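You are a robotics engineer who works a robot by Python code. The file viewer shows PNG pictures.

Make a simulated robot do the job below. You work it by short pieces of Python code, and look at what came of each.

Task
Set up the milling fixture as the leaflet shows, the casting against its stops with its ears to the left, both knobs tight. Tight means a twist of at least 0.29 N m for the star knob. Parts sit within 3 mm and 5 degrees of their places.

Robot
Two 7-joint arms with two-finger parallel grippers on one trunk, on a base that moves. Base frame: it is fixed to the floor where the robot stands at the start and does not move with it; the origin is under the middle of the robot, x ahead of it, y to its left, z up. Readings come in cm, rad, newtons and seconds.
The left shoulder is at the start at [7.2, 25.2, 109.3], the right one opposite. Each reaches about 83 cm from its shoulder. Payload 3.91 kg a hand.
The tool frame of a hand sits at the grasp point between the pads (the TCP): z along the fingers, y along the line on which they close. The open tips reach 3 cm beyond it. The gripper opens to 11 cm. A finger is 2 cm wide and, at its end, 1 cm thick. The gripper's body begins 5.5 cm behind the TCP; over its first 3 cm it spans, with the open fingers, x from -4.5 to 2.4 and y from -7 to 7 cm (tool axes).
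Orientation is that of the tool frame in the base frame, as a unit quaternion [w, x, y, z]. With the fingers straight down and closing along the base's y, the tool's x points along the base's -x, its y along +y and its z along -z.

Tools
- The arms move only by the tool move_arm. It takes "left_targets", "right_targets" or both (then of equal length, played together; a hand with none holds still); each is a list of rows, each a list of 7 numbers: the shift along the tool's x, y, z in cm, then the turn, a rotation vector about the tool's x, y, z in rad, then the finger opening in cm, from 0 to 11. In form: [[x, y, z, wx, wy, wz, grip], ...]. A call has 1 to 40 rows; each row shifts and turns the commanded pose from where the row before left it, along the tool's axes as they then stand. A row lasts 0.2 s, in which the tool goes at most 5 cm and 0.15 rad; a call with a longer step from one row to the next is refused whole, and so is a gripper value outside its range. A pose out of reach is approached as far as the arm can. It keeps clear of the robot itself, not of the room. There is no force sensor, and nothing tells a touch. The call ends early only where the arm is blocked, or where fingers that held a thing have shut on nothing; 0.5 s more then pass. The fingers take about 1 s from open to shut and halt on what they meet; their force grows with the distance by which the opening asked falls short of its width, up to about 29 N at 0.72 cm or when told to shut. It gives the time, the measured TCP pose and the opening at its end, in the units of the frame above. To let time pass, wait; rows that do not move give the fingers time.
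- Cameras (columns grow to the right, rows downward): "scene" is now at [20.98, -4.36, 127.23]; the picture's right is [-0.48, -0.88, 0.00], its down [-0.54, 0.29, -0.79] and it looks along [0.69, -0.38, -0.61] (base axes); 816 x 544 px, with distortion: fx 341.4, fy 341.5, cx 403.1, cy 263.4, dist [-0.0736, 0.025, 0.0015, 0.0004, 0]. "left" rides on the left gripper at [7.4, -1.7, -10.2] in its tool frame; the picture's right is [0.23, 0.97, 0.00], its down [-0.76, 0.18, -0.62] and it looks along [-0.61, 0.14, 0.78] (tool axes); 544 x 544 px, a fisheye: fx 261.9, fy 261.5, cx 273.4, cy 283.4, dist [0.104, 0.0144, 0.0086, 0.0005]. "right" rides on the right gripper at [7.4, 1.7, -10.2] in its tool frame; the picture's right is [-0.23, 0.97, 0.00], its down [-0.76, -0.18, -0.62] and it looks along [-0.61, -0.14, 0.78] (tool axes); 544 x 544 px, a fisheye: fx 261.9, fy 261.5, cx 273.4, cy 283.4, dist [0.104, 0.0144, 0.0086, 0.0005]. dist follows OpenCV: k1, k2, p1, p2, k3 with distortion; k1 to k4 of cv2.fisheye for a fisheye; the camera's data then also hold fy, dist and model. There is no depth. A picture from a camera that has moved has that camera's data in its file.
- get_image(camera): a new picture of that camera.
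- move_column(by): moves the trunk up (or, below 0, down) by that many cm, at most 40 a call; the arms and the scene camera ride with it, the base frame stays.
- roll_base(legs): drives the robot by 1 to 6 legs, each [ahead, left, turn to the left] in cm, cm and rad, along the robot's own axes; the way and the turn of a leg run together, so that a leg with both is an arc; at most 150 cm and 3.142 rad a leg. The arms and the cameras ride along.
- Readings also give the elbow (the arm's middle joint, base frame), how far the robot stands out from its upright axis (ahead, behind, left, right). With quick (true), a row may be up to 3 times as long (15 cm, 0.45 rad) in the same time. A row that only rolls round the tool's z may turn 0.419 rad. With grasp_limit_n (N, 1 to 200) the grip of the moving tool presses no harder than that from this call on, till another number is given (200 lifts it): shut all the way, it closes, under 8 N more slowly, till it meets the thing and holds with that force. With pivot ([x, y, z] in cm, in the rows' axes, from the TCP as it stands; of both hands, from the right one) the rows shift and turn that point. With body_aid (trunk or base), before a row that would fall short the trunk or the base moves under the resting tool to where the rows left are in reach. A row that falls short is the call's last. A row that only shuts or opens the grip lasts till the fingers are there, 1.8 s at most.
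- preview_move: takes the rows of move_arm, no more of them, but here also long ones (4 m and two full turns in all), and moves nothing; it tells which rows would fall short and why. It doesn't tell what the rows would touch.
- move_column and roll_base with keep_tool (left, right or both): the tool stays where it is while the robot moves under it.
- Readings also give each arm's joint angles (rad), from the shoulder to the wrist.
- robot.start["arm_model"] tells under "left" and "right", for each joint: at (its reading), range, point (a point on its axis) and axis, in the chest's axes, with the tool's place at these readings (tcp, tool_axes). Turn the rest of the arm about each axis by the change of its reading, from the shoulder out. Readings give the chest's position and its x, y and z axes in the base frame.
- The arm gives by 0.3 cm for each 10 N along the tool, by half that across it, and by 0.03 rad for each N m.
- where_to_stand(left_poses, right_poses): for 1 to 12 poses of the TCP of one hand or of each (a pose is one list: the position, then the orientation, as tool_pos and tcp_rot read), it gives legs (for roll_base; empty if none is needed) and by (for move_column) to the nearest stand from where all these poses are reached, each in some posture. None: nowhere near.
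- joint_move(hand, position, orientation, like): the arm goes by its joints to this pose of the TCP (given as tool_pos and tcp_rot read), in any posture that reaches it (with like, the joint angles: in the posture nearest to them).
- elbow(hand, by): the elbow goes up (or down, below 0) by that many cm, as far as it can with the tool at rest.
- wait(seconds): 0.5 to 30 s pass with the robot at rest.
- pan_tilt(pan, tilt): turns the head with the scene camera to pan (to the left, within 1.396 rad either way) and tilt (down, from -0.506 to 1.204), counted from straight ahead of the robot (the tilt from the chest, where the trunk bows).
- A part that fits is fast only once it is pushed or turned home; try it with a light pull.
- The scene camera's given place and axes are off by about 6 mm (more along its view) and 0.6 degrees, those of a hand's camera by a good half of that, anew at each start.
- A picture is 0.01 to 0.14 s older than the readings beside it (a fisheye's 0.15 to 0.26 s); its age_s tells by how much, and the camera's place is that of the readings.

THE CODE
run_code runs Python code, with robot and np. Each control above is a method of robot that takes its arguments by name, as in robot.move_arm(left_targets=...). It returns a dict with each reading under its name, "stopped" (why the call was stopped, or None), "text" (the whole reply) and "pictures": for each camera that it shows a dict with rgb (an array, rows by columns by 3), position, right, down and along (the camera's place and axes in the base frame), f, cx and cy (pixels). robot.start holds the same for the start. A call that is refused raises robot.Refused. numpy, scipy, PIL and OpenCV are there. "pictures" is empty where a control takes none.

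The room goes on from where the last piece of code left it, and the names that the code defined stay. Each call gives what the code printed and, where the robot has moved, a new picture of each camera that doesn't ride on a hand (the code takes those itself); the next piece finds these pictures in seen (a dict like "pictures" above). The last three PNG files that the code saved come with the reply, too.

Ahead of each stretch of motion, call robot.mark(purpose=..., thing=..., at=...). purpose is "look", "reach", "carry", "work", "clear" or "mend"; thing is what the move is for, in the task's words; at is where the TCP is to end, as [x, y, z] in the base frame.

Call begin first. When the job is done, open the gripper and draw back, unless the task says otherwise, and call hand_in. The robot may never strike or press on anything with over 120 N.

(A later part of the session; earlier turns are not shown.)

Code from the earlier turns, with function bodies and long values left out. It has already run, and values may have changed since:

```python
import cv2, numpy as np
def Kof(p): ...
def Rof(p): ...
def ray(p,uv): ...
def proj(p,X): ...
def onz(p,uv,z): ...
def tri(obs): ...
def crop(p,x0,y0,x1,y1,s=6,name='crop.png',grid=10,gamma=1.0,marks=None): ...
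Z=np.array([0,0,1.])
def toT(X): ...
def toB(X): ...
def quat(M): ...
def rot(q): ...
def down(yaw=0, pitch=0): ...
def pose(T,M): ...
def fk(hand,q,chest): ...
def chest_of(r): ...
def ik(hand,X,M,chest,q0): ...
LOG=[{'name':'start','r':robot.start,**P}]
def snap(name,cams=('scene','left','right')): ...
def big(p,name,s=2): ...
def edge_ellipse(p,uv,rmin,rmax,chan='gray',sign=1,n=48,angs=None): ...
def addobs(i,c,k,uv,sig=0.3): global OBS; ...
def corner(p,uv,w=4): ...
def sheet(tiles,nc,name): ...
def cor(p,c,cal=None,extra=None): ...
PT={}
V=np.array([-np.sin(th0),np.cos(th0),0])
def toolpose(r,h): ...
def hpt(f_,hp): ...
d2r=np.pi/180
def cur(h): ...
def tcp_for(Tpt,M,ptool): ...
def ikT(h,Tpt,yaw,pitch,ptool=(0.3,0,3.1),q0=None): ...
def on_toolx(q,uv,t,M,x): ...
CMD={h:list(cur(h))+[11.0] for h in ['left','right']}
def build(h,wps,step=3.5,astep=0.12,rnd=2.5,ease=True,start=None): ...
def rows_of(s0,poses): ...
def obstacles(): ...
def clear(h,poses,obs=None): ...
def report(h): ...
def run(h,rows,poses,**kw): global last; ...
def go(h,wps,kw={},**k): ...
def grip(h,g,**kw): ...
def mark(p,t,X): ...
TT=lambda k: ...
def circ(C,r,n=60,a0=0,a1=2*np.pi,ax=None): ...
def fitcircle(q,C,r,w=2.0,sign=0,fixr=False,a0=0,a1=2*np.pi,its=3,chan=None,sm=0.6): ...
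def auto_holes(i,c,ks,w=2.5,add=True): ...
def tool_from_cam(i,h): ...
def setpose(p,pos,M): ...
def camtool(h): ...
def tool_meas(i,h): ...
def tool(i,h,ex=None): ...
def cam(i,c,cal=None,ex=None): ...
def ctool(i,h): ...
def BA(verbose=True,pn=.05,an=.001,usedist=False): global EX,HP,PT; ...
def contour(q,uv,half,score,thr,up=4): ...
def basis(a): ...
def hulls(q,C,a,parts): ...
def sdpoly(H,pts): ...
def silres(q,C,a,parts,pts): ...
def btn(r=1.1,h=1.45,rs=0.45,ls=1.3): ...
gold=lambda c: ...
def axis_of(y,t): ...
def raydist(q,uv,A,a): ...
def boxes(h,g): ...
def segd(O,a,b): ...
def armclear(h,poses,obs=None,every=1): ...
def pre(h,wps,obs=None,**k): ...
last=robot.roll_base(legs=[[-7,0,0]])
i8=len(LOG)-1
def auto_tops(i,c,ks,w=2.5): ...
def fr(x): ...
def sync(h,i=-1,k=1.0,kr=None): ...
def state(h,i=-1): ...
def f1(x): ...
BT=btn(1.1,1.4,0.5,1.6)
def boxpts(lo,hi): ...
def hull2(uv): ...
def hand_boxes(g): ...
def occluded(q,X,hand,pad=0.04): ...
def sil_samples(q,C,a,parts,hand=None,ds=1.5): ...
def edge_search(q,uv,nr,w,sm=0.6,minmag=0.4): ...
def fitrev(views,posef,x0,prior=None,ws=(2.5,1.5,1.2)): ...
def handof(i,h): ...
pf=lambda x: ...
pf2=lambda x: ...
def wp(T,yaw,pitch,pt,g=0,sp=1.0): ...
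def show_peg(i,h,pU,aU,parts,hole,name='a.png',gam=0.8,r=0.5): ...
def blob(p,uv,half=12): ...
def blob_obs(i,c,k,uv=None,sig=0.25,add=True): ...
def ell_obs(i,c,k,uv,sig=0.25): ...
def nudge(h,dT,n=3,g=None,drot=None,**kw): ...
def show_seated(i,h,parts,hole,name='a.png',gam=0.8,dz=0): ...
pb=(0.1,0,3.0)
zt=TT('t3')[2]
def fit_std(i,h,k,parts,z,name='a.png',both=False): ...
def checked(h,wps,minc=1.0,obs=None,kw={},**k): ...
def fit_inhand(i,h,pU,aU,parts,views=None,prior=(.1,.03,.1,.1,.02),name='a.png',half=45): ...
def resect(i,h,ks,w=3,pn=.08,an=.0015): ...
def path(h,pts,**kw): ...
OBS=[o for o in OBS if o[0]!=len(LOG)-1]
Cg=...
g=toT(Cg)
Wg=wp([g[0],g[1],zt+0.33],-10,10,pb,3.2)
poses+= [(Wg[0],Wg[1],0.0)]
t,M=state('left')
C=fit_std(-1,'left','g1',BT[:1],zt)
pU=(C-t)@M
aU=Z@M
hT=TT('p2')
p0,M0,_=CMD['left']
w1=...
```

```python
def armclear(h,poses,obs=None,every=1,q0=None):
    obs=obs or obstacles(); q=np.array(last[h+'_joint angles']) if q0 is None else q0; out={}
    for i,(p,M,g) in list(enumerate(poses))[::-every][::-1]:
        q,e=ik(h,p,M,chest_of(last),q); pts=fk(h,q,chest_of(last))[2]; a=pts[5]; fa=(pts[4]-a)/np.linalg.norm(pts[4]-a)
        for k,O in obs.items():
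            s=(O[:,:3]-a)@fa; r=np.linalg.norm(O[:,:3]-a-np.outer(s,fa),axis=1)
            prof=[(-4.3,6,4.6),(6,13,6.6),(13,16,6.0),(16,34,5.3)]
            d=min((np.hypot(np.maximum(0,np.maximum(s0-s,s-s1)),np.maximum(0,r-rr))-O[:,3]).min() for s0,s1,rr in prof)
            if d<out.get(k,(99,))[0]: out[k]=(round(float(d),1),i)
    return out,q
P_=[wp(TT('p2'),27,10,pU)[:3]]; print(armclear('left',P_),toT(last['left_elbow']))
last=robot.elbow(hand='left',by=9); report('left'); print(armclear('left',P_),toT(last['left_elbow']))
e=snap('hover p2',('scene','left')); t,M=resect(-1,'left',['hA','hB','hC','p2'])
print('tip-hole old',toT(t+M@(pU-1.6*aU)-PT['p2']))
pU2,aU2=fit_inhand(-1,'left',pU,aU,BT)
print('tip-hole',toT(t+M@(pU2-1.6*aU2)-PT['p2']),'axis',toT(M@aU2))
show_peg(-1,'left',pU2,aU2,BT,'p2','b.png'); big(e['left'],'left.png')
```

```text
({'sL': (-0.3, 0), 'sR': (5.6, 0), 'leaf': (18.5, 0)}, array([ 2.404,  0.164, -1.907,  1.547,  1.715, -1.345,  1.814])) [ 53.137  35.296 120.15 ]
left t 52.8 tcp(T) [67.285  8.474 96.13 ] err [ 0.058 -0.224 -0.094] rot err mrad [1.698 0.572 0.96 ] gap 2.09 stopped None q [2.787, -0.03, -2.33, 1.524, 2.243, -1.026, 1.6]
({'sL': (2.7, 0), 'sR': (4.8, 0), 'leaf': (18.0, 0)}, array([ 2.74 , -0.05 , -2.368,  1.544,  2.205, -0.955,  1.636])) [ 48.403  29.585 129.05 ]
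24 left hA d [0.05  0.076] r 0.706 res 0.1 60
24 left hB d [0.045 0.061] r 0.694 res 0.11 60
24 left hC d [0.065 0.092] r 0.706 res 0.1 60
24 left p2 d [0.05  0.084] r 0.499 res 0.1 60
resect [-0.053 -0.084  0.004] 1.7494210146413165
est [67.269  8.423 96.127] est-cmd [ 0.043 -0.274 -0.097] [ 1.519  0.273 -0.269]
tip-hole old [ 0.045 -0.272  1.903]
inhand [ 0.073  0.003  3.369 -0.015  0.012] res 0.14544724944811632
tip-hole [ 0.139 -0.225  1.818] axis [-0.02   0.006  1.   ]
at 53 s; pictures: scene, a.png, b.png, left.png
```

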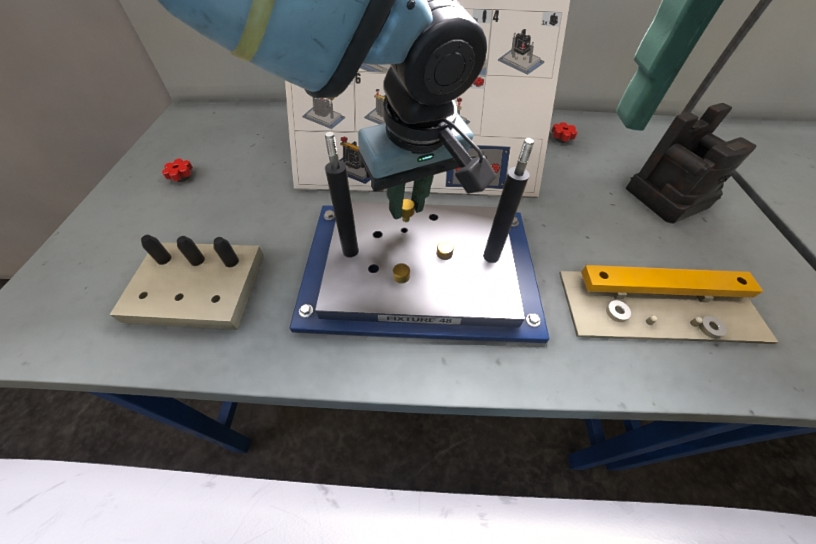

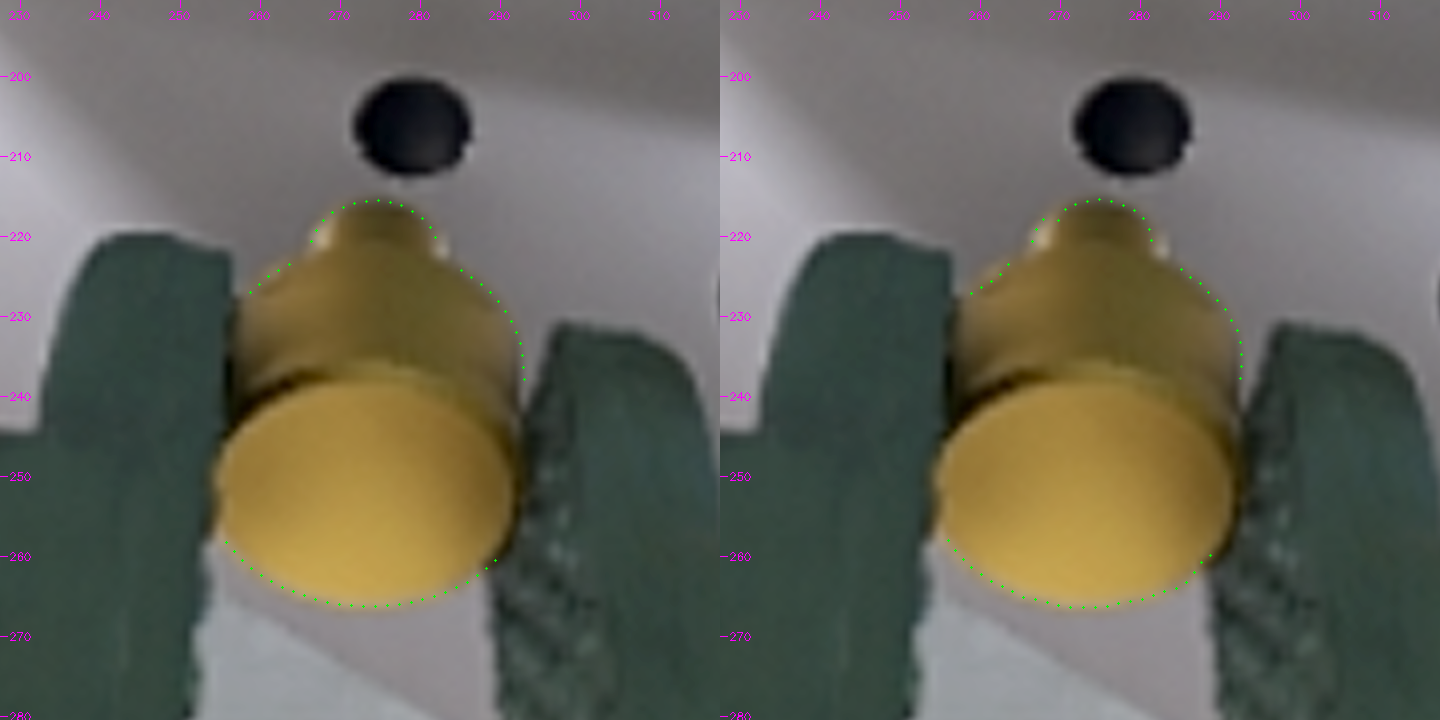

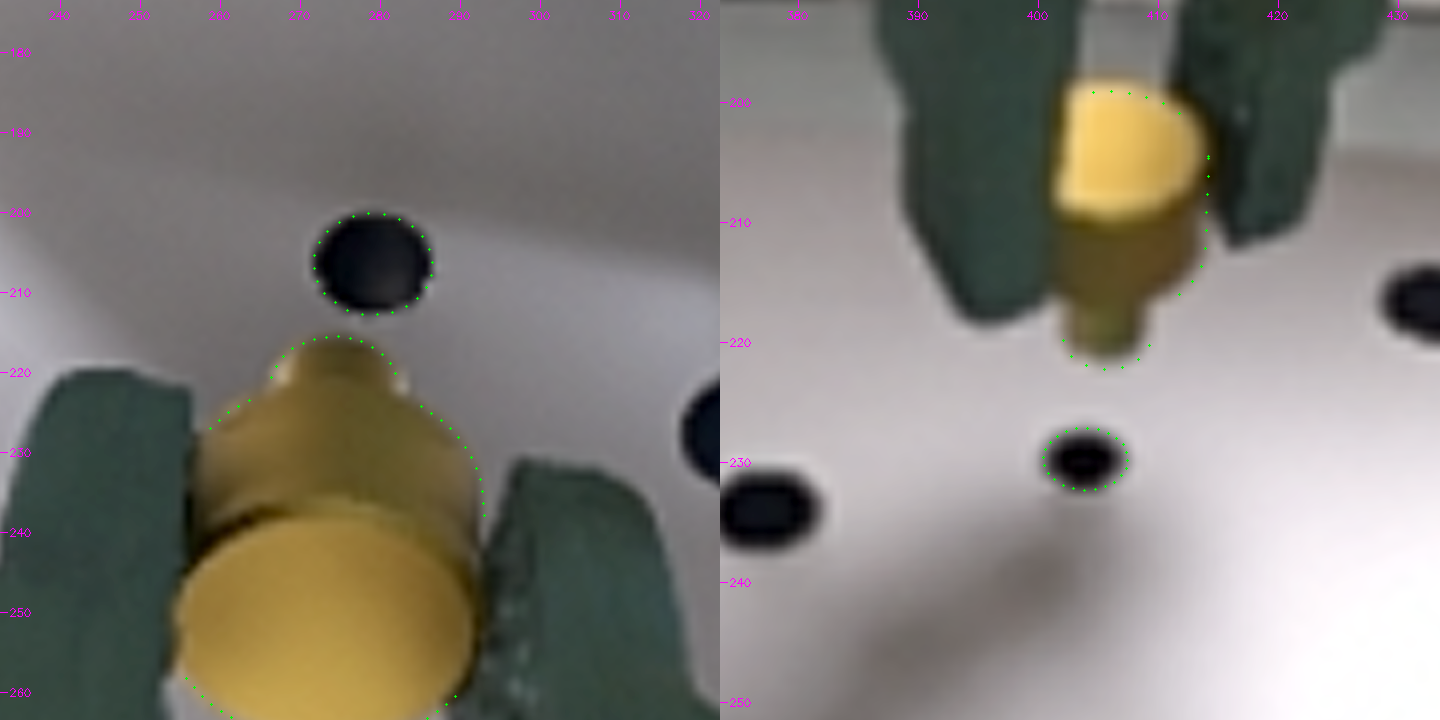

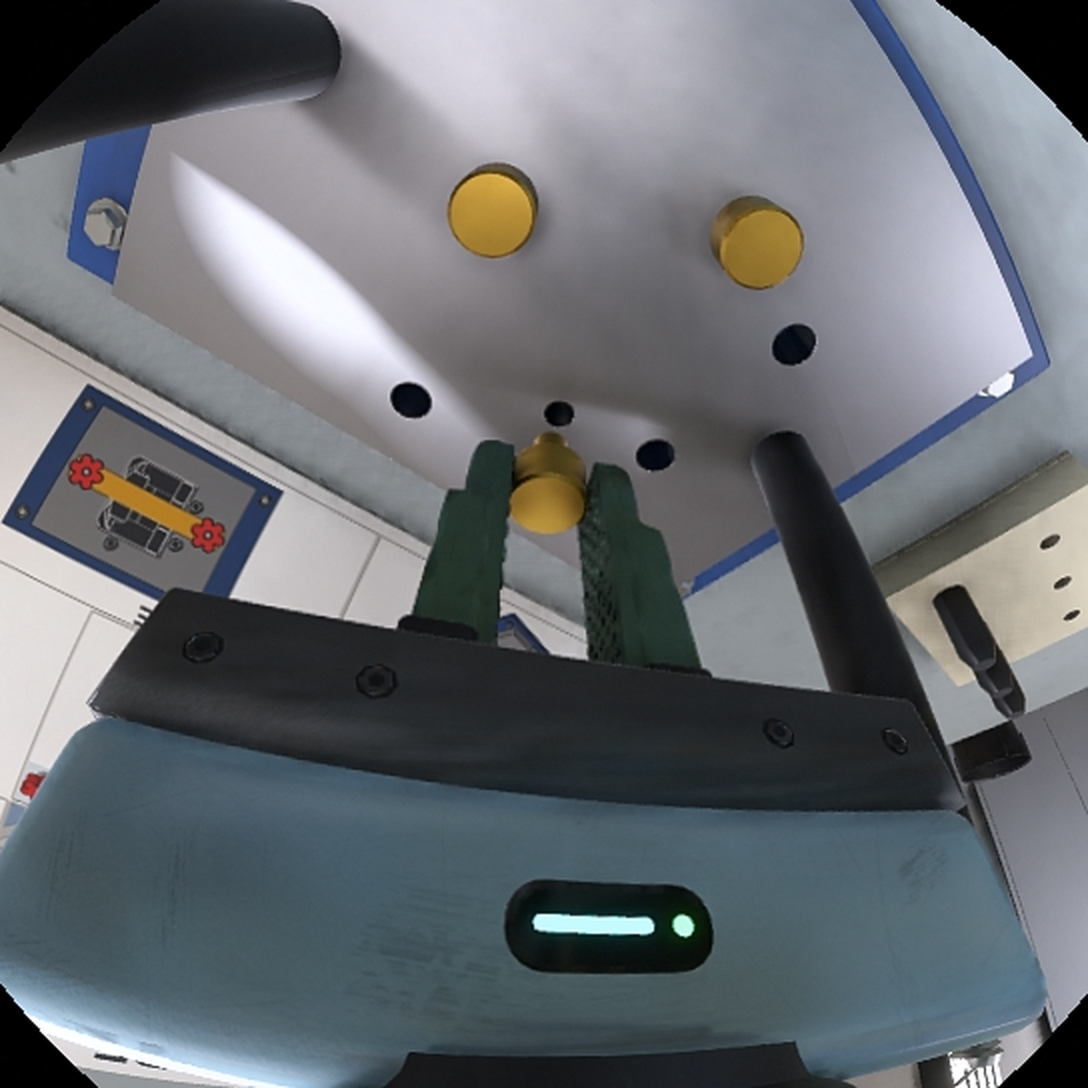

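```python
pU,aU=(pU+pU2)/2,(aU+aU2)/2
path('left',[(-0.05,0.15,-0.5),(-0.07,0.2,-1.1),(-0.07,0.2,-1.5),(-0.07,0.2,-1.58),(-0.07,0.2,-1.58)])
e=snap('low p2',('scene','left')); t,M=resect(-1,'left',['hA','hB','hC'])
off=toT(t+M@(pU-1.6*aU)-PT['p2']); print('tip-hole',off,armclear('left',P_))
show_peg(-1,'left',pU,aU,BT,'p2','b.png')
crop(e['left'],0,185,150,335,7,'a.png',gamma=0.6)
```

```text
left t 53.9 tcp(T) [67.299  8.8   94.55 ] err [ 0.143 -0.097 -0.094] rot err mrad [ 2.76  -1.114  0.976] gap 2.09 stopped None q [2.723, 0.009, -2.279, 1.539, 2.136, -1.049, 1.662]
   >> left joints allow a turn about the tool's z of: [4.712, -1.396]
25 left hA d [ 0.084 -0.038] r 0.698 res 0.09 60
25 left hB d [ 0.045 -0.039] r 0.686 res 0.12 60
25 left hC d [0.06  0.035] r 0.699 res 0.11 60
resect [-0.09  -0.031  0.073] 2.6489266313092363
est [67.24   8.75  94.596] est-cmd [ 0.084 -0.147 -0.048] [ 3.456 -0.588 -0.124]
tip-hole [0.067 0.087 0.33 ] ({'sL': (2.2, 0), 'sR': (5.0, 0), 'leaf': (18.0, 0)}, array([ 2.694, -0.005, -2.298,  1.544,  2.114, -1.012,  1.682]))
at 54 s; pictures: scene, b.png, a.png
```

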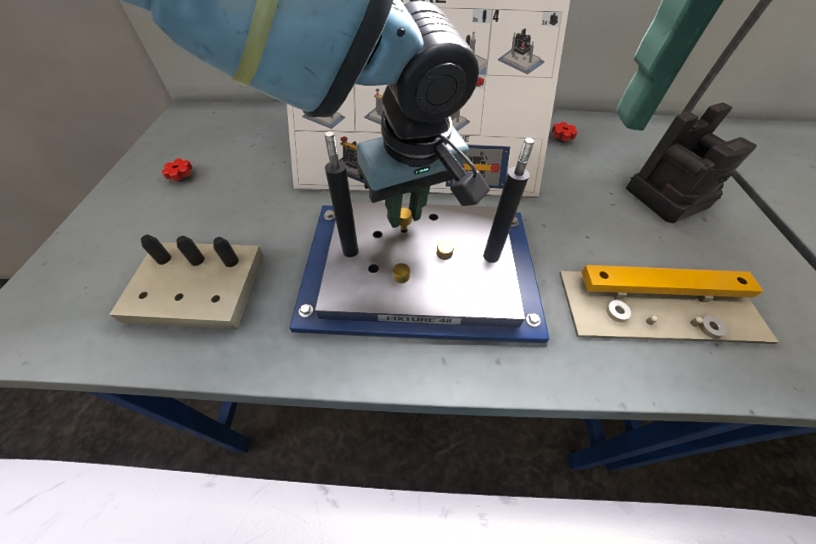

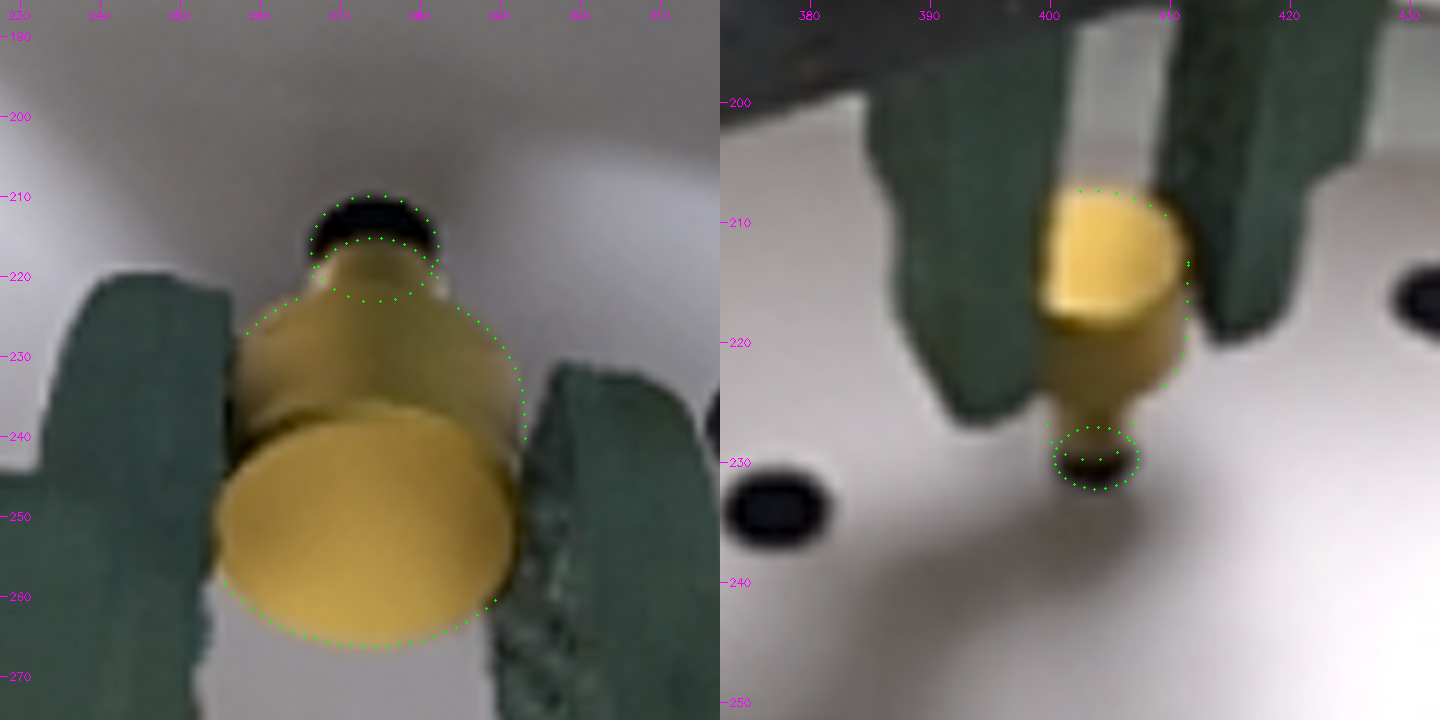

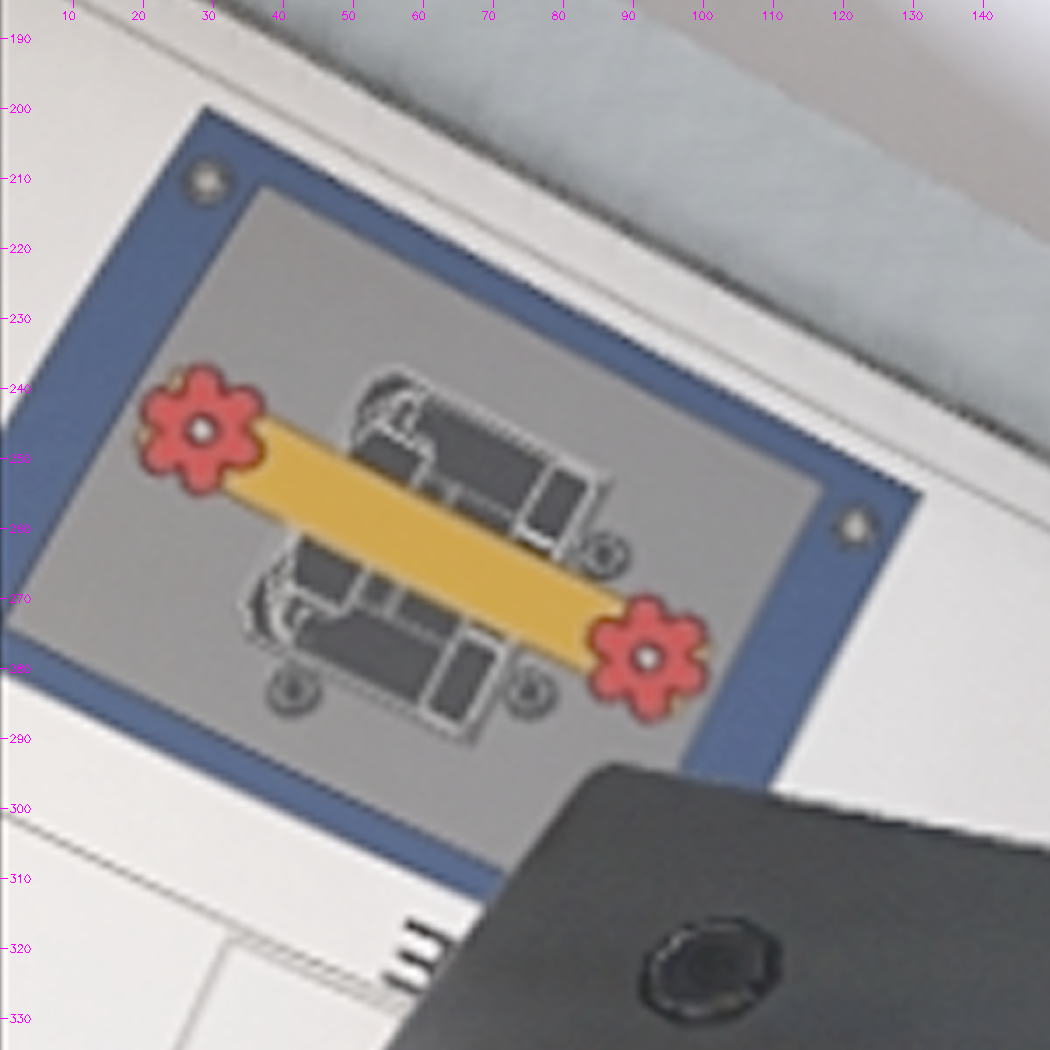

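```python
OBS=[o for o in OBS if o[0]!=len(LOG)-1]
path('left',[(-0.06,-0.08,-0.1),(-0.06,-0.08,-0.3),(-0.06,-0.08,-0.55),(-0.06,-0.08,-0.85)])
e=snap('mouth p2',('scene','left')); t,M=state('left')
off=toT(t+M@(pU-1.6*aU)-PT['p2']); print('tip-hole',off)
show_peg(-1,'left',pU,aU,BT,'p2','a.png')
if off[2]<-0.35:
    d=-(1.6+off[2])-0.1
    path('left',[(0,0,d*.4),(0,0,d*.8),(0,0,d),(0,0,d)])
    e=snap('home p2',('scene','left')); t,M=state('left'); print('underside',toT(t+M@pU-PT['p2']))
    show_seated(-1,'left',BT,'p2','b.png')
```

```text
left t 55.1 tcp(T) [67.232  8.723 93.66 ] err [ 0.136 -0.094 -0.134] rot err mrad [ 2.76  -1.114  0.976] gap 2.09 stopped None q [2.632, 0.063, -2.178, 1.546, 1.995, -1.124, 1.733]
   >> left joints allow a turn about the tool's z of: [4.712, -1.396]
est [67.235  8.759 93.657] est-cmd [ 0.139 -0.058 -0.137] [ 2.735 -1.803  1.679]
tip-hole [ 0.068  0.094 -0.608]
left t 56.0 tcp(T) [67.178  8.695 92.51 ] err [ 0.082 -0.123 -0.192] rot err mrad [ 2.136 -3.861  0.818] gap 2.09 stopped None q [2.581, 0.08, -2.14, 1.55, 1.925, -1.148, 1.763]
   >> left joints allow a turn about the tool's z of: [4.712, -1.396]
est [67.211  8.71  92.589] est-cmd [ 0.115 -0.107 -0.113] [ 3.656 -4.48   0.148]
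underside [ 0.032  0.051 -0.075]
at 56 s; pictures: scene, a.png, b.png
```

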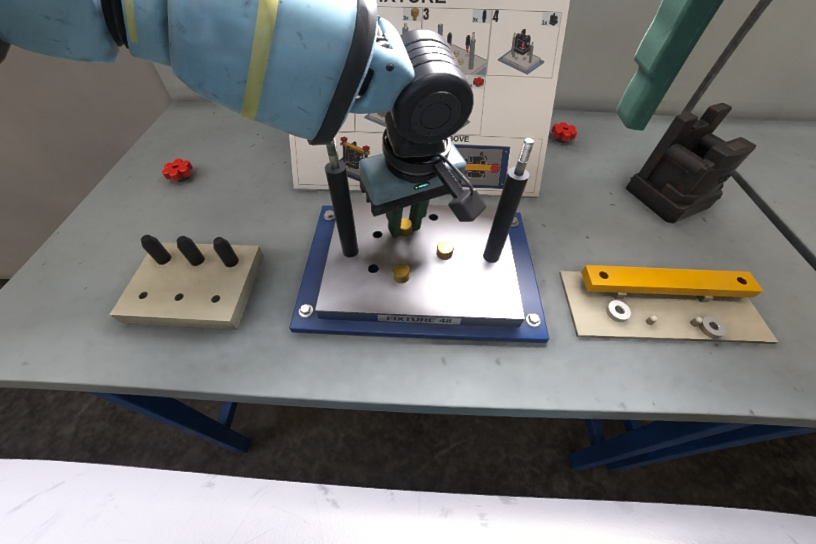

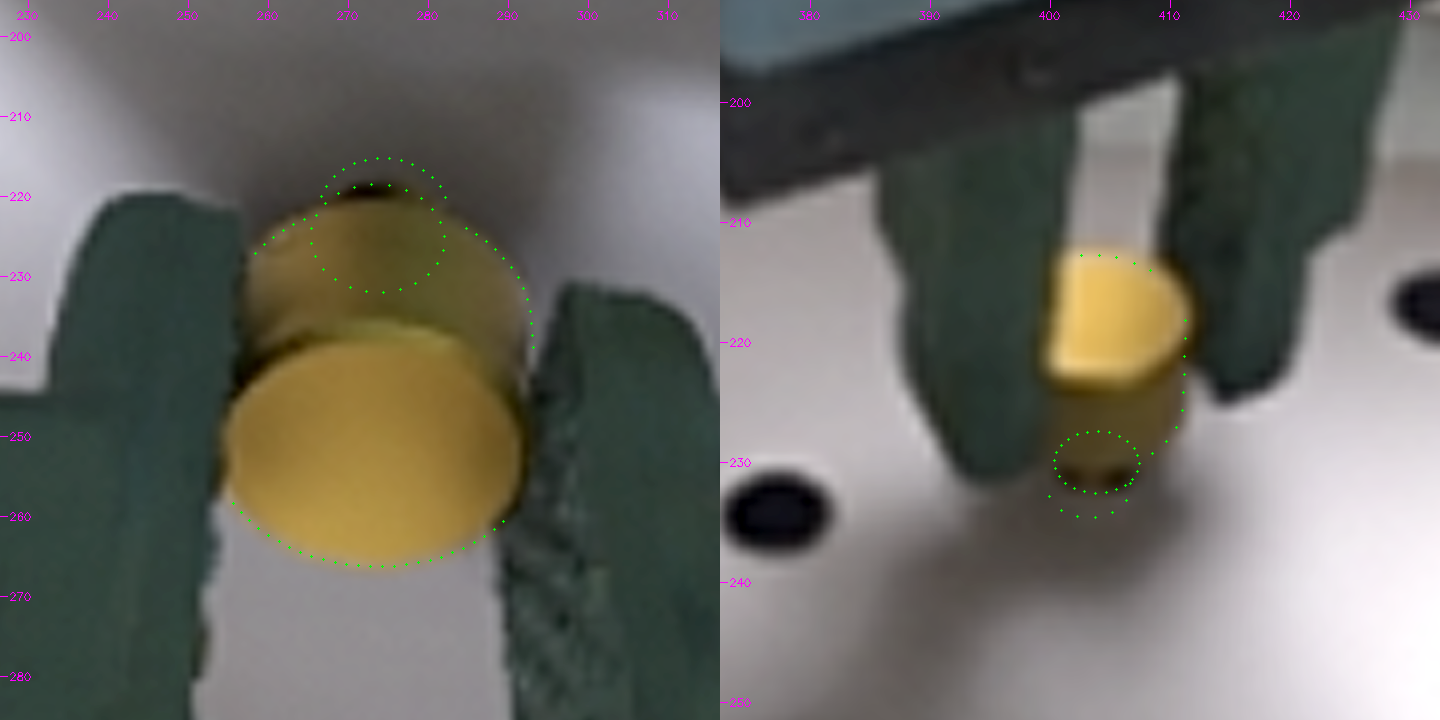

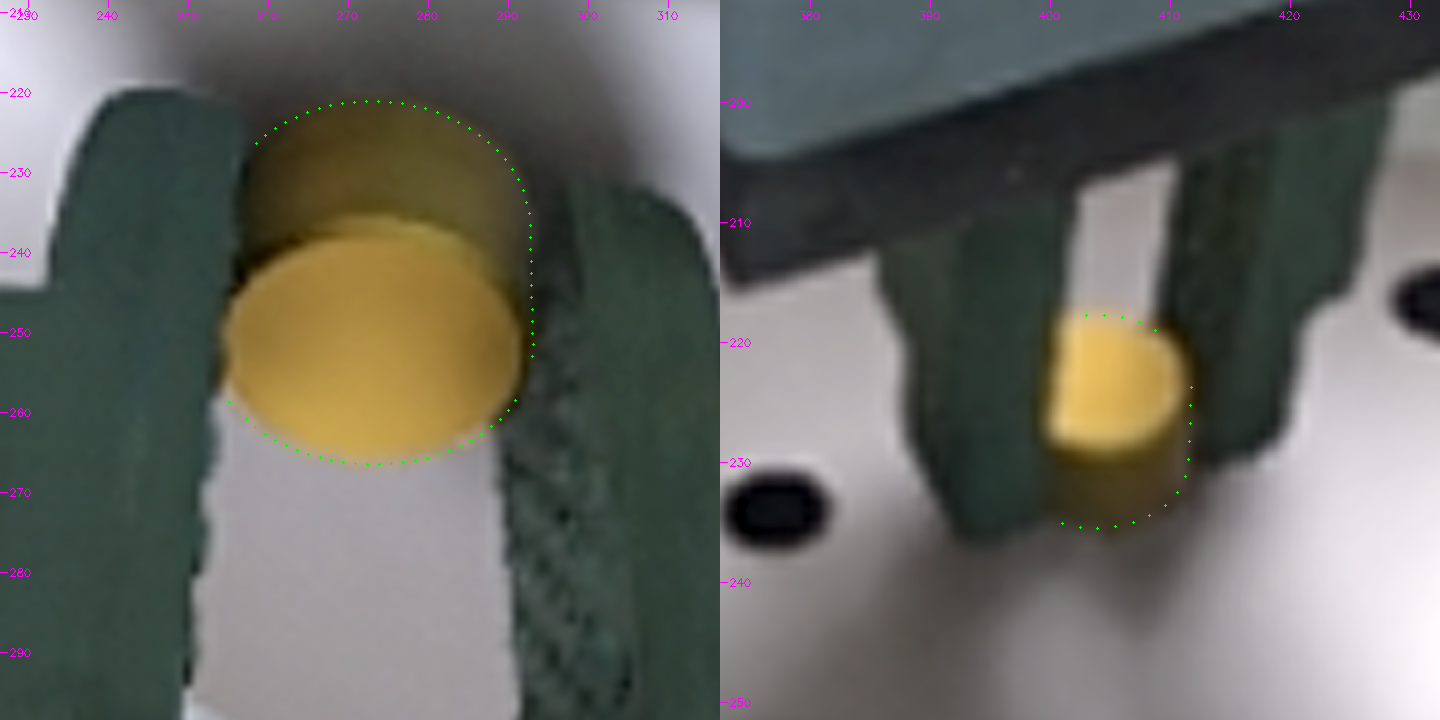

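```python
def pin(r=1.0,h1=3.5,h2=4.5,rt=0.6,rs=0.68,ls=1.6): return [[(0,r),(h1,r),(h2,rt)],[(0.1,rs),(-ls+.1,rs),(-ls,rs-.1)]]
for k in ['k3','k2','k1']:
    pf=lambda x:(toB([x[0],x[1],zt]),Z,pin(*x[2:6])[:1])
    x,E,res=fitrev([(cam(i8,'left'),None),(cam(2,'left'),None)],pf,[*TT(k)[:2],1,3.5,4.5,.6]); print(k,x,res)
PN=pin()
pp=np.array([0.4,0,3.0])
qn=np.array([2.4,0.17,-1.85,1.55,1.7,-1.4,1.8])
for k,opts in [('hC',[(-15,10),(0,10),(-30,10),(-15,20),(-25,25),(-15,30)]),('hB',[(45,20),(60,15),(60,20),(60,25),(70,15),(70,20),(70,25),(80,20)]),('hA',[(0,20),(0,25),(20,15),(20,20),(20,25),(40,20),(40,25)])]:
    for y,p_ in opts:
        P_=[wp(TT(k)+[0,0,dz+1.7],y,p_,pp,g)[:3] for dz,g in [(0,3.0),(3.5,3.0)]]
        c=clear('left',P_); a,q=armclear('left',P_,q0=qn); print(k,y,p_,{n:(c[n][0],c[n][2],a[n][0]) for n in c},q)
```

```text
k3 [61.567 32.409  0.98   3.604  4.552  0.577] 0.10176901773617186
k2 [61.587 37.405  0.991  3.594  4.528  0.593] 0.10710107428742564
k1 [61.606 42.422  0.996  3.582  4.523  0.588] 0.18898300372519355
hC -15 10 {'sL': (5.34, 'body', 0.3), 'sR': (2.6, 'body', 4.3), 'leaf': (6.89, 'fin', 16.8)} [ 2.378  0.113 -1.749  1.355  1.729 -1.392  0.974]
hC 0 10 {'sL': (5.22, 'body', 0.6), 'sR': (2.37, 'body', 3.6), 'leaf': (7.5, 'fin', 16.9)} [ 2.393  0.085 -1.771  1.335  1.731 -1.417  1.237]
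hC -30 10 {'sL': (4.44, 'brk', 0.0), 'sR': (3.46, 'body', 5.0), 'leaf': (6.36, 'fin', 16.5)} [ 2.359  0.135 -1.724  1.362  1.734 -1.378  0.701]
hC -15 20 {'sL': (3.52, 'body', 0.1), 'sR': (2.56, 'body', 5.3), 'leaf': (7.06, 'fin', 19.6)} [ 2.432  0.171 -1.808  1.548  1.586 -1.249  1.137]
hC -25 25 {'sL': (2.46, 'body', -0.4), 'sR': (3.24, 'body', 7.4), 'leaf': (6.76, 'fin', 20.2)} [ 2.438  0.235 -1.822  1.649  1.512 -1.137  1.035]
hC -15 30 {'sL': (2.44, 'body', 0.2), 'sR': (2.56, 'body', 6.6), 'leaf': (7.25, 'fin', 21.8)} [ 2.478  0.208 -1.871  1.713  1.391 -1.144  1.334]
hB 45 20 {'sL': (-0.68, 'body', 0.9), 'sR': (4.34, 'cam', 6.9), 'leaf': (9.4, 'fin', 21.2)} [ 2.521  0.195 -1.896  1.653  1.683 -1.514  2.18 ]
hB 60 15 {'sL': (-0.33, 'body', 0.6), 'sR': (1.69, 'cam', 6.8), 'leaf': (9.16, 'fin', 19.3)} [ 2.507  0.191 -1.894  1.563  1.791 -1.533  2.344]
hB 60 20 {'sL': (0.24, 'fin', 1.0), 'sR': (0.8, 'cam', 5.5), 'leaf': (9.23, 'fin', 19.8)} [ 2.522  0.146 -1.918  1.564  1.758 -1.566  2.379]
hB 60 25 {'sL': (0.25, 'fin', 1.4), 'sR': (0.6, 'cam', 4.2), 'leaf': (9.31, 'fin', 20.2)} [ 2.535  0.099 -1.943  1.563  1.728 -1.601  2.411]
hB 70 15 {'sL': (0.16, 'fin', 0.7), 'sR': (1.75, 'cam', 6.1), 'leaf': (9.12, 'fin', 18.5)} [ 2.509  0.168 -1.909  1.518  1.836 -1.554  2.484]
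hB 70 20 {'sL': (0.19, 'fin', 1.0), 'sR': (0.39, 'cam', 4.7), 'leaf': (9.19, 'fin', 18.8)} [ 2.521  0.117 -1.934  1.503  1.813 -1.596  2.507]
hB 70 25 {'sL': (0.24, 'fin', 1.4), 'sR': (-0.54, 'cam', 3.2), 'leaf': (9.26, 'fin', 18.9)} [ 2.53   0.065 -1.959  1.486  1.792 -1.639  2.527]
hB 80 20 {'sL': (0.48, 'fin', 1.0), 'sR': (0.74, 'cam', 3.9), 'leaf': (9.25, 'fin', 17.7)} [ 2.519  0.092 -1.951  1.441  1.87  -1.623  2.632]
hA 0 20 {'sL': (0.44, 'fin', 5.7), 'sR': (9.39, 'body', 12.7), 'leaf': (16.68, 'fin', 28.0)} [ 2.532  0.393 -1.821  2.051  1.538 -1.346  1.663]
hA 0 25 {'sL': (0.5, 'fin', 6.3), 'sR': (9.64, 'body', 13.3), 'leaf': (16.76, 'fin', 29.0)} [ 2.545  0.388 -1.837  2.112  1.441 -1.347  1.748]
hA 20 15 {'sL': (0.18, 'bump', 4.2), 'sR': (8.97, 'body', 10.6), 'leaf': (15.68, 'fin', 26.7)} [ 2.527  0.334 -1.82   1.938  1.666 -1.426  1.92 ]
hA 20 20 {'sL': (1.02, 'bump', 4.7), 'sR': (8.97, 'body', 10.4), 'leaf': (15.74, 'fin', 27.7)} [ 2.546  0.312 -1.836  1.984  1.593 -1.437  1.994]
hA 20 25 {'sL': (1.45, 'fin', 5.4), 'sR': (8.97, 'body', 10.6), 'leaf': (15.82, 'fin', 28.6)} [ 2.56   0.287 -1.851  2.027  1.52  -1.459  2.068]
hA 40 20 {'sL': (1.54, 'bump', 4.0), 'sR': (7.22, 'body', 8.1), 'leaf': (15.07, 'fin', 27.0)} [ 2.561  0.239 -1.863  1.893  1.684 -1.506  2.289]
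hA 40 25 {'sL': (1.97, 'fin', 4.8), 'sR': (7.11, 'body', 7.7), 'leaf': (15.14, 'fin', 27.6)} [ 2.577  0.197 -1.88   1.913  1.638 -1.538  2.345]
at 56 s; pictures: none, as the robot has not moved
```

```python
PN=pin(1.0,3.58,4.52,0.59)
for k,opts in [('hB',[(y,p_) for y in (90,100,110) for p_ in (10,15,20,25)]+[(y,p_) for y in (-100,-90,-80,-70,-60,-45,-30) for p_ in (0,-10,-20)]),('hC',[(y,p_) for y in (-40,-20,0) for p_ in (0,-10)]+[(y,p_) for y in (90,105) for p_ in (10,20)])]:
    for y,p_ in opts:
        P_=[wp(TT(k)+[0,0,dz+2.0],y,p_,(0.8*np.sin(p_*d2r),0,3),g)[:3] for dz,g in [(0,2.8),(3.5,2.8)]]
        c=clear('left',P_); a,q=armclear('left',P_,q0=qn+[0,0,0,0,0,0,(y-27)*d2r]); print(k,y,p_,{n:(c[n][0],c[n][2],a[n][0]) for n in c},q[5:])
```

```text
hB 90 10 {'sL': (0.0, 'bump', 0.5), 'sR': (4.08, 'cam', 7.2), 'leaf': (9.37, 'fin', 17.3)} [-1.601  2.78 ]
hB 90 15 {'sL': (0.41, 'bump', 0.6), 'sR': (3.11, 'brk', 5.4), 'leaf': (9.35, 'fin', 17.1)} [-1.659  2.78 ]
hB 90 20 {'sL': (0.99, 'bump', 0.7), 'sR': (2.21, 'brk', 3.6), 'leaf': (9.33, 'fin', 16.8)} [-1.717  2.777]
hB 90 25 {'sL': (1.07, 'fin', 0.7), 'sR': (1.39, 'brk', 1.9), 'leaf': (9.32, 'fin', 16.4)} [-1.775  2.771]
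hB 100 10 {'sL': (-0.21, 'bump', 0.5), 'sR': (5.4, 'brk', 7.3), 'leaf': (9.29, 'fin', 16.7)} [-1.612  2.932]
hB 100 15 {'sL': (0.51, 'bump', 0.6), 'sR': (4.65, 'brk', 5.7), 'leaf': (9.27, 'fin', 16.2)} [-1.679  2.922]
hB 100 20 {'sL': (1.24, 'bump', 0.6), 'sR': (4.07, 'brk', 4.1), 'leaf': (9.26, 'fin', 15.7)} [-1.746  2.909]
hB 100 25 {'sL': (1.56, 'fin', 0.5), 'sR': (3.74, 'brk', 2.8), 'leaf': (9.26, 'fin', 15.0)} [-1.813  2.893]
hB 110 10 {'sL': (0.06, 'bump', 2.4), 'sR': (6.88, 'brk', 7.5), 'leaf': (9.26, 'fin', 15.8)} [-1.352  2.929]
hB 110 15 {'sL': (0.83, 'bump', 2.4), 'sR': (6.45, 'brk', 6.2), 'leaf': (9.26, 'fin', 15.1)} [-1.456  2.929]
hB 110 20 {'sL': (1.58, 'bump', 2.4), 'sR': (5.99, 'ring', 5.1), 'leaf': (9.27, 'fin', 14.3)} [-1.565  2.929]
hB 110 25 {'sL': (1.94, 'fin', 2.1), 'sR': (5.14, 'body', 4.5), 'leaf': (8.91, 'cam', 13.5)} [-1.68  2.93]
hB -100 0 {'sL': (-0.83, 'body', 2.2), 'sR': (10.34, 'bump', 10.7), 'leaf': (9.32, 'fin', 17.5)} [-1.484 -0.548]
hB -100 -10 {'sL': (0.25, 'brk', 0.5), 'sR': (8.3, 'bump', 7.3), 'leaf': (9.39, 'fin', 17.9)} [-1.58  -0.516]
hB -100 -20 {'sL': (-0.25, 'cam', 0.8), 'sR': (6.21, 'ring', 3.8), 'leaf': (9.47, 'fin', 17.9)} [-1.677 -0.497]
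hB -90 0 {'sL': (-0.55, 'ring', 2.2), 'sR': (10.08, 'bump', 10.7), 'leaf': (9.43, 'fin', 17.5)} [-1.484 -0.374]
hB -90 -10 {'sL': (-0.28, 'brk', 0.5), 'sR': (8.05, 'bump', 7.2), 'leaf': (9.37, 'fin', 17.3)} [-1.601 -0.362]
hB -90 -20 {'sL': (-0.55, 'cam', 0.7), 'sR': (5.91, 'ring', 3.7), 'leaf': (9.33, 'fin', 16.8)} [-1.717 -0.364]
hB -80 0 {'sL': (-0.55, 'brk', 2.2), 'sR': (9.89, 'bump', 10.7), 'leaf': (9.34, 'fin', 17.5)} [-1.484 -0.199]
hB -80 -10 {'sL': (-0.55, 'brk', 0.5), 'sR': (8.01, 'bump', 7.3), 'leaf': (9.29, 'fin', 16.7)} [-1.619 -0.208]
hB -80 -20 {'sL': (-0.55, 'cam', 0.5), 'sR': (5.58, 'ring', 4.1), 'leaf': (9.26, 'fin', 15.7)} [-1.752 -0.23 ]
hB -70 0 {'sL': (-0.55, 'brk', 2.2), 'sR': (9.92, 'bump', 10.7), 'leaf': (9.29, 'fin', 17.5)} [-1.484 -0.025]
hB -70 -10 {'sL': (-0.55, 'cam', 0.5), 'sR': (8.25, 'ring', 7.6), 'leaf': (9.26, 'fin', 16.2)} [-1.633 -0.053]
hB -70 -20 {'sL': (-0.55, 'cam', 0.4), 'sR': (5.99, 'ring', 5.1), 'leaf': (9.27, 'fin', 14.6)} [-1.783 -0.093]
hB -60 0 {'sL': (-0.55, 'brk', 2.2), 'sR': (9.58, 'body', 10.7), 'leaf': (9.35, 'fin', 17.5)} [-1.484  0.15 ]
hB -60 -10 {'sL': (-0.55, 'cam', 0.6), 'sR': (7.86, 'body', 8.0), 'leaf': (9.35, 'fin', 15.7)} [-1.644  0.104]
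hB -60 -20 {'sL': (-0.55, 'cam', 0.3), 'sR': (6.06, 'body', 6.2), 'leaf': (9.39, 'fin', 13.6)} [-1.806  0.049]
hB -45 0 {'sL': (-0.55, 'brk', 2.2), 'sR': (8.85, 'body', 10.7), 'leaf': (9.59, 'fin', 17.5)} [-1.484  0.412]
hB -45 -10 {'sL': (-0.55, 'brk', 0.7), 'sR': (7.74, 'body', 8.7), 'leaf': (9.62, 'fin', 15.0)} [-1.651  0.342]
hB -45 -20 {'sL': (-0.01, 'cam', 0.4), 'sR': (6.89, 'body', 8.2), 'leaf': (9.3, 'body', 12.2)} [-1.826  0.27 ]
hB -30 0 {'sL': (-0.22, 'brk', 2.2), 'sR': (8.76, 'body', 10.7), 'leaf': (10.0, 'fin', 17.5)} [-1.484  0.673]
hB -30 -10 {'sL': (-0.22, 'brk', 0.8), 'sR': (8.44, 'body', 9.6), 'leaf': (10.06, 'fin', 14.5)} [-1.648  0.586]
hB -30 -20 {'sL': (0.97, 'brk', 0.7), 'sR': (8.41, 'body', 10.0), 'leaf': (9.39, 'bump', 11.2)} [-1.825  0.503]
hC -40 0 {'sL': (4.35, 'cam', 0.7), 'sR': (3.68, 'body', 6.3), 'leaf': (6.45, 'fin', 14.1)} [-1.533  0.401]
hC -40 -10 {'sL': (6.11, 'cam', 0.8), 'sR': (3.68, 'body', 7.6), 'leaf': (6.48, 'fin', 11.4)} [-1.732  0.276]
hC -20 0 {'sL': (6.91, 'brk', 0.7), 'sR': (3.17, 'body', 6.3), 'leaf': (7.06, 'fin', 14.1)} [-1.533  0.75 ]
hC -20 -10 {'sL': (7.89, 'brk', 0.7), 'sR': (3.8, 'body', 8.6), 'leaf': (7.09, 'fin', 10.8)} [-1.721  0.612]
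hC 0 0 {'sL': (6.13, 'body', 0.7), 'sR': (3.36, 'cam', 6.3), 'leaf': (7.85, 'fin', 14.1)} [-1.533  1.099]
hC 0 -10 {'sL': (7.06, 'body', 0.7), 'sR': (3.78, 'cam', 9.4), 'leaf': (7.72, 'bump', 10.7)} [-1.686  0.964]
hC 90 10 {'sL': (8.43, 'bump', 1.6), 'sR': (2.46, 'body', 5.0), 'leaf': (6.08, 'fin', 13.9)} [-1.664  2.643]
hC 90 20 {'sL': (9.74, 'fin', 2.6), 'sR': (0.7, 'body', 3.3), 'leaf': (6.04, 'fin', 13.4)} [-1.794  2.589]
hC 105 10 {'sL': (8.66, 'bump', 1.5), 'sR': (2.26, 'body', 5.8), 'leaf': (6.0, 'fin', 13.0)} [-1.69   2.866]
hC 105 20 {'sL': (10.15, 'bump', 2.0), 'sR': (2.01, 'body', 3.0), 'leaf': (6.01, 'fin', 11.7)} [-1.859  2.76 ]
at 56 s; pictures: none, as the robot has not moved
```

```python
mark('clear','third rest button',CMD['left'][0]+3*Z)
path('left',[(0,0,0.1,0),(0,0,0.1,3.2)])
p0,M0,_=CMD['left']
pk=(0.14,0,3.0)
g=TT('k3'); Wg=wp([g[0],g[1],zt+1.9],-10,10,pk,3.4)
mark('reach','first stop pin in the tray',Wg[0])
w1=[(p0+2.6*Z-0.3*V,M0,3.2,0.6),wp([63,7.4,93.5],22,10,pk,3.2),wp([56,7.6,94],18,10,pk,3.4),wp([53.5,15,94.5],10,10,pk,3.4),wp([55.5,27,94.8],-5,10,pk,3.4),(Wg[0]+3.2*Z,Wg[1],3.4,0.8)]
checked('left',w1,rnd=1.5,minc=0.3)
```

```text
left t 56.8 tcp(T) [67.055  8.675 92.6  ] err [-0.041 -0.142 -0.202] rot err mrad [ 0.783  2.351 -1.04 ] gap 3.21 stopped None q [2.581, 0.082, -2.136, 1.552, 1.932, -1.152, 1.761]
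   >> left joints allow a turn about the tool's z of: [4.712, -1.396]
15 {'sL': (1.39, 0, 'body'), 'sR': (3.02, 2, 'body'), 'leaf': (8.9, 0, 'fin')} {'sL': (1.7, 0), 'sR': (5.9, 0), 'leaf': (18.7, 0)} [ 2.807  0.896 -2.237  2.108  1.759 -1.187  0.904]
left t 60.3 tcp(T) [61.051 32.423 96.34 ] err [-0.143 -0.045 -0.113] rot err mrad [-2.411  2.905 -3.866] gap 3.21 stopped None q [2.541, 0.981, -1.913, 2.107, 1.658, -1.368, 0.927]
   >> left joints allow a turn about the tool's z of: [3.84, -2.094]
at 60 s; pictures: scene
```

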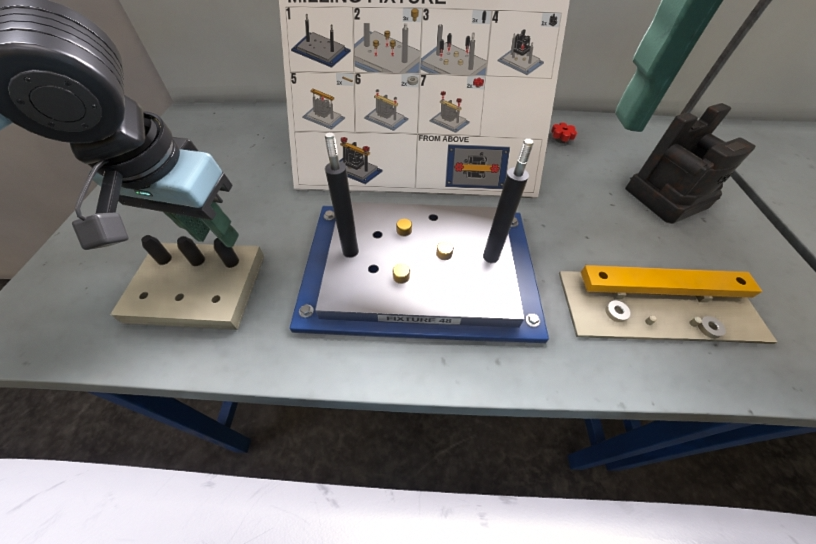

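```python
assert np.linalg.norm(cur('left')[0]-(Wg[0]+3.2*Z))<1
last=robot.move_column(by=10,keep_tool='both'); print(last['text']); report('left')
e=snap('above k3'); state('left'); print(toT(e['scene']['position']),toT(last['chest position']))
Cg=fit_std(-1,'left','k3',PN[:1],zt)
```

```text
time_s: 62.5
left_tool_pos: [68.27, -11.48, 96.34]
left_tcp_rot: [0.078, 0.401, 0.912, -0.036]
left_finger_gap: 3.21
left_joint angles: [2.224, 0.887, -2.114, 2.004, 1.48, -1.112, 0.948]
left_elbow: [67.46, 20.26, 125.59]
right_tool_pos: [35.73, -40.66, 117.91]
right_tcp_rot: [0.0, 0.326, 0.945, 0.0]
right_finger_gap: 11.01
right_joint angles: [2.246, 0.757, -1.422, 2.005, -1.183, 1.801, -1.831]
right_elbow: [10.59, -56.34, 128.89]
trunk travel left (down, up): [-45.7, 5.7]
robot x, y, heading: [15.81, -2.38, -0.666]
stands out: [50.6, 28.0, 57.0, 52.6]
chest position: [17.76, -3.89, 120.59]
chest axes: [[0.7416, -0.5806, -0.336], [0.6164, 0.7874, -0.0001], [0.2646, -0.2071, 0.9419]]
head pan, tilt: [0.049, 0.918]
left t 62.5 tcp(T) [61.199 32.361 96.34 ] err [ 0.006 -0.108 -0.113] rot err mrad [-2.62   3.031 -1.238] gap 3.21 stopped None q [2.224, 0.887, -2.114, 2.004, 1.48, -1.112, 0.948]
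est [61.145 32.332 96.381] est-cmd [-0.048 -0.136 -0.072] [-2.017  1.95  -1.364]
[ 29.659   8.02  136.56 ] [ 16.47    7.701 120.59 ]
fit [61.778 32.441] vs [61.571 32.402] 0.10314375924724749
at 62 s; pictures: scene, a.png
```

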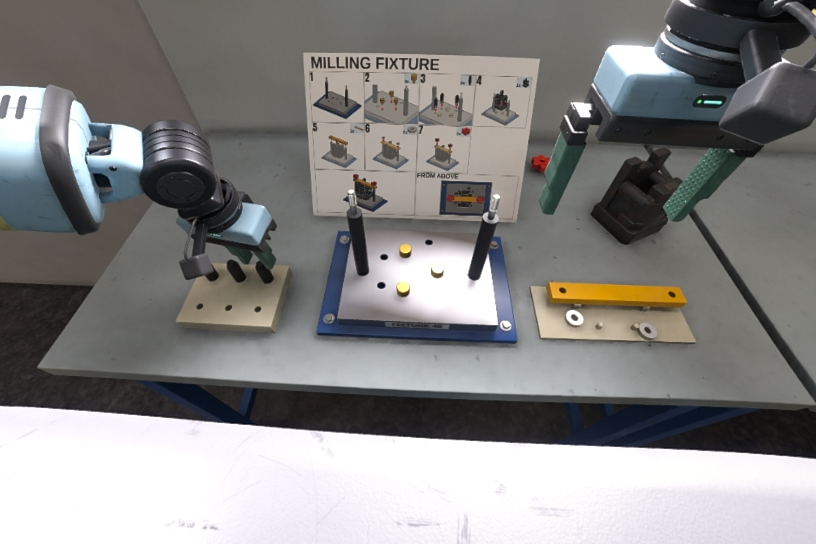

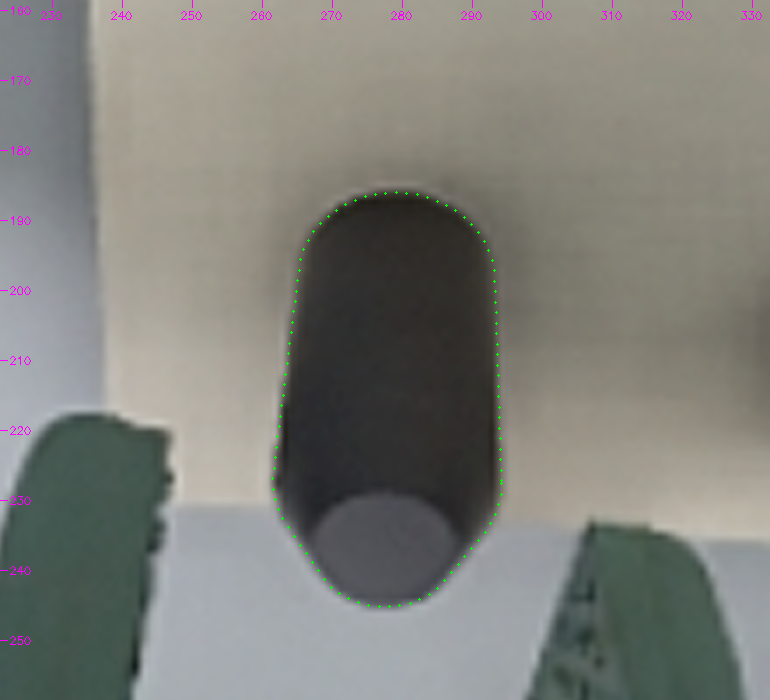

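```python
sync('left',k=0.5); sync('right')
g=toT(0.6*Cg+0.4*PT['k3']); Wg=wp([g[0],g[1],zt+1.9],-10,10,pk,3.0)
rows,poses=build('left',[Wg],step=1.8); poses+= [(Wg[0],Wg[1],0.0)]
run('left',rows_of(CMD['left'],poses),poses)
ea=snap('grasp k3',('scene','left')); t,M=state('left')
C=fit_std(-1,'left','k3',PN[:1],zt)
pU=(C-t)@M; aU=Z@M; print(pU,aU)
hT=TT('hC')
p0,M0,_=CMD['left']
w1=[(p0+2.6*Z,M0,0,0.35),(p0+4.0*Z,M0,0,0.5),wp([57,27,94.3],-10,10,pU),wp([54.5,15,94.5],-10,10,pU),wp([57.5,7,94.5],-10,10,pU),wp([65,5.6,94.5],-12,10,pU),wp(hT+[0,0,3.6],-12,10,pU,sp=0.6)]
pre('left',w1,rnd=1.5,step=3.0)
```

```text
left t 64.8 tcp(T) [61.218 32.551 93.2  ] err [-0.1    0.059 -0.053] rot err mrad [-0.515  3.543 -2.902] gap 1.89 stopped None q [2.154, 0.874, -2.128, 1.979, 1.417, -1.066, 0.963]
   >> left joints allow a turn about the tool's z of: [4.014, -2.094]
est [61.237 32.491 93.22 ] est-cmd [-0.081 -0.001 -0.033] [-0.986  3.101 -2.791]
fit [61.594 32.406] vs [61.571 32.402] 0.09961885137924309
[ 0.466 -0.014  4.837] [-0.171 -0.002 -0.985]
21 rows {'sL': (3.4, 16, 'body'), 'sR': (2.34, 18, 'body'), 'leaf': (9.21, 20, 'fin')} forearm {'sL': (5.0, 20), 'sR': (6.5, 20), 'leaf': (18.7, 20)} [ 2.044  0.058 -1.886  1.243  1.65  -1.225  0.982]
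every row is in reach
at 65 s; pictures: scene, a.png
```

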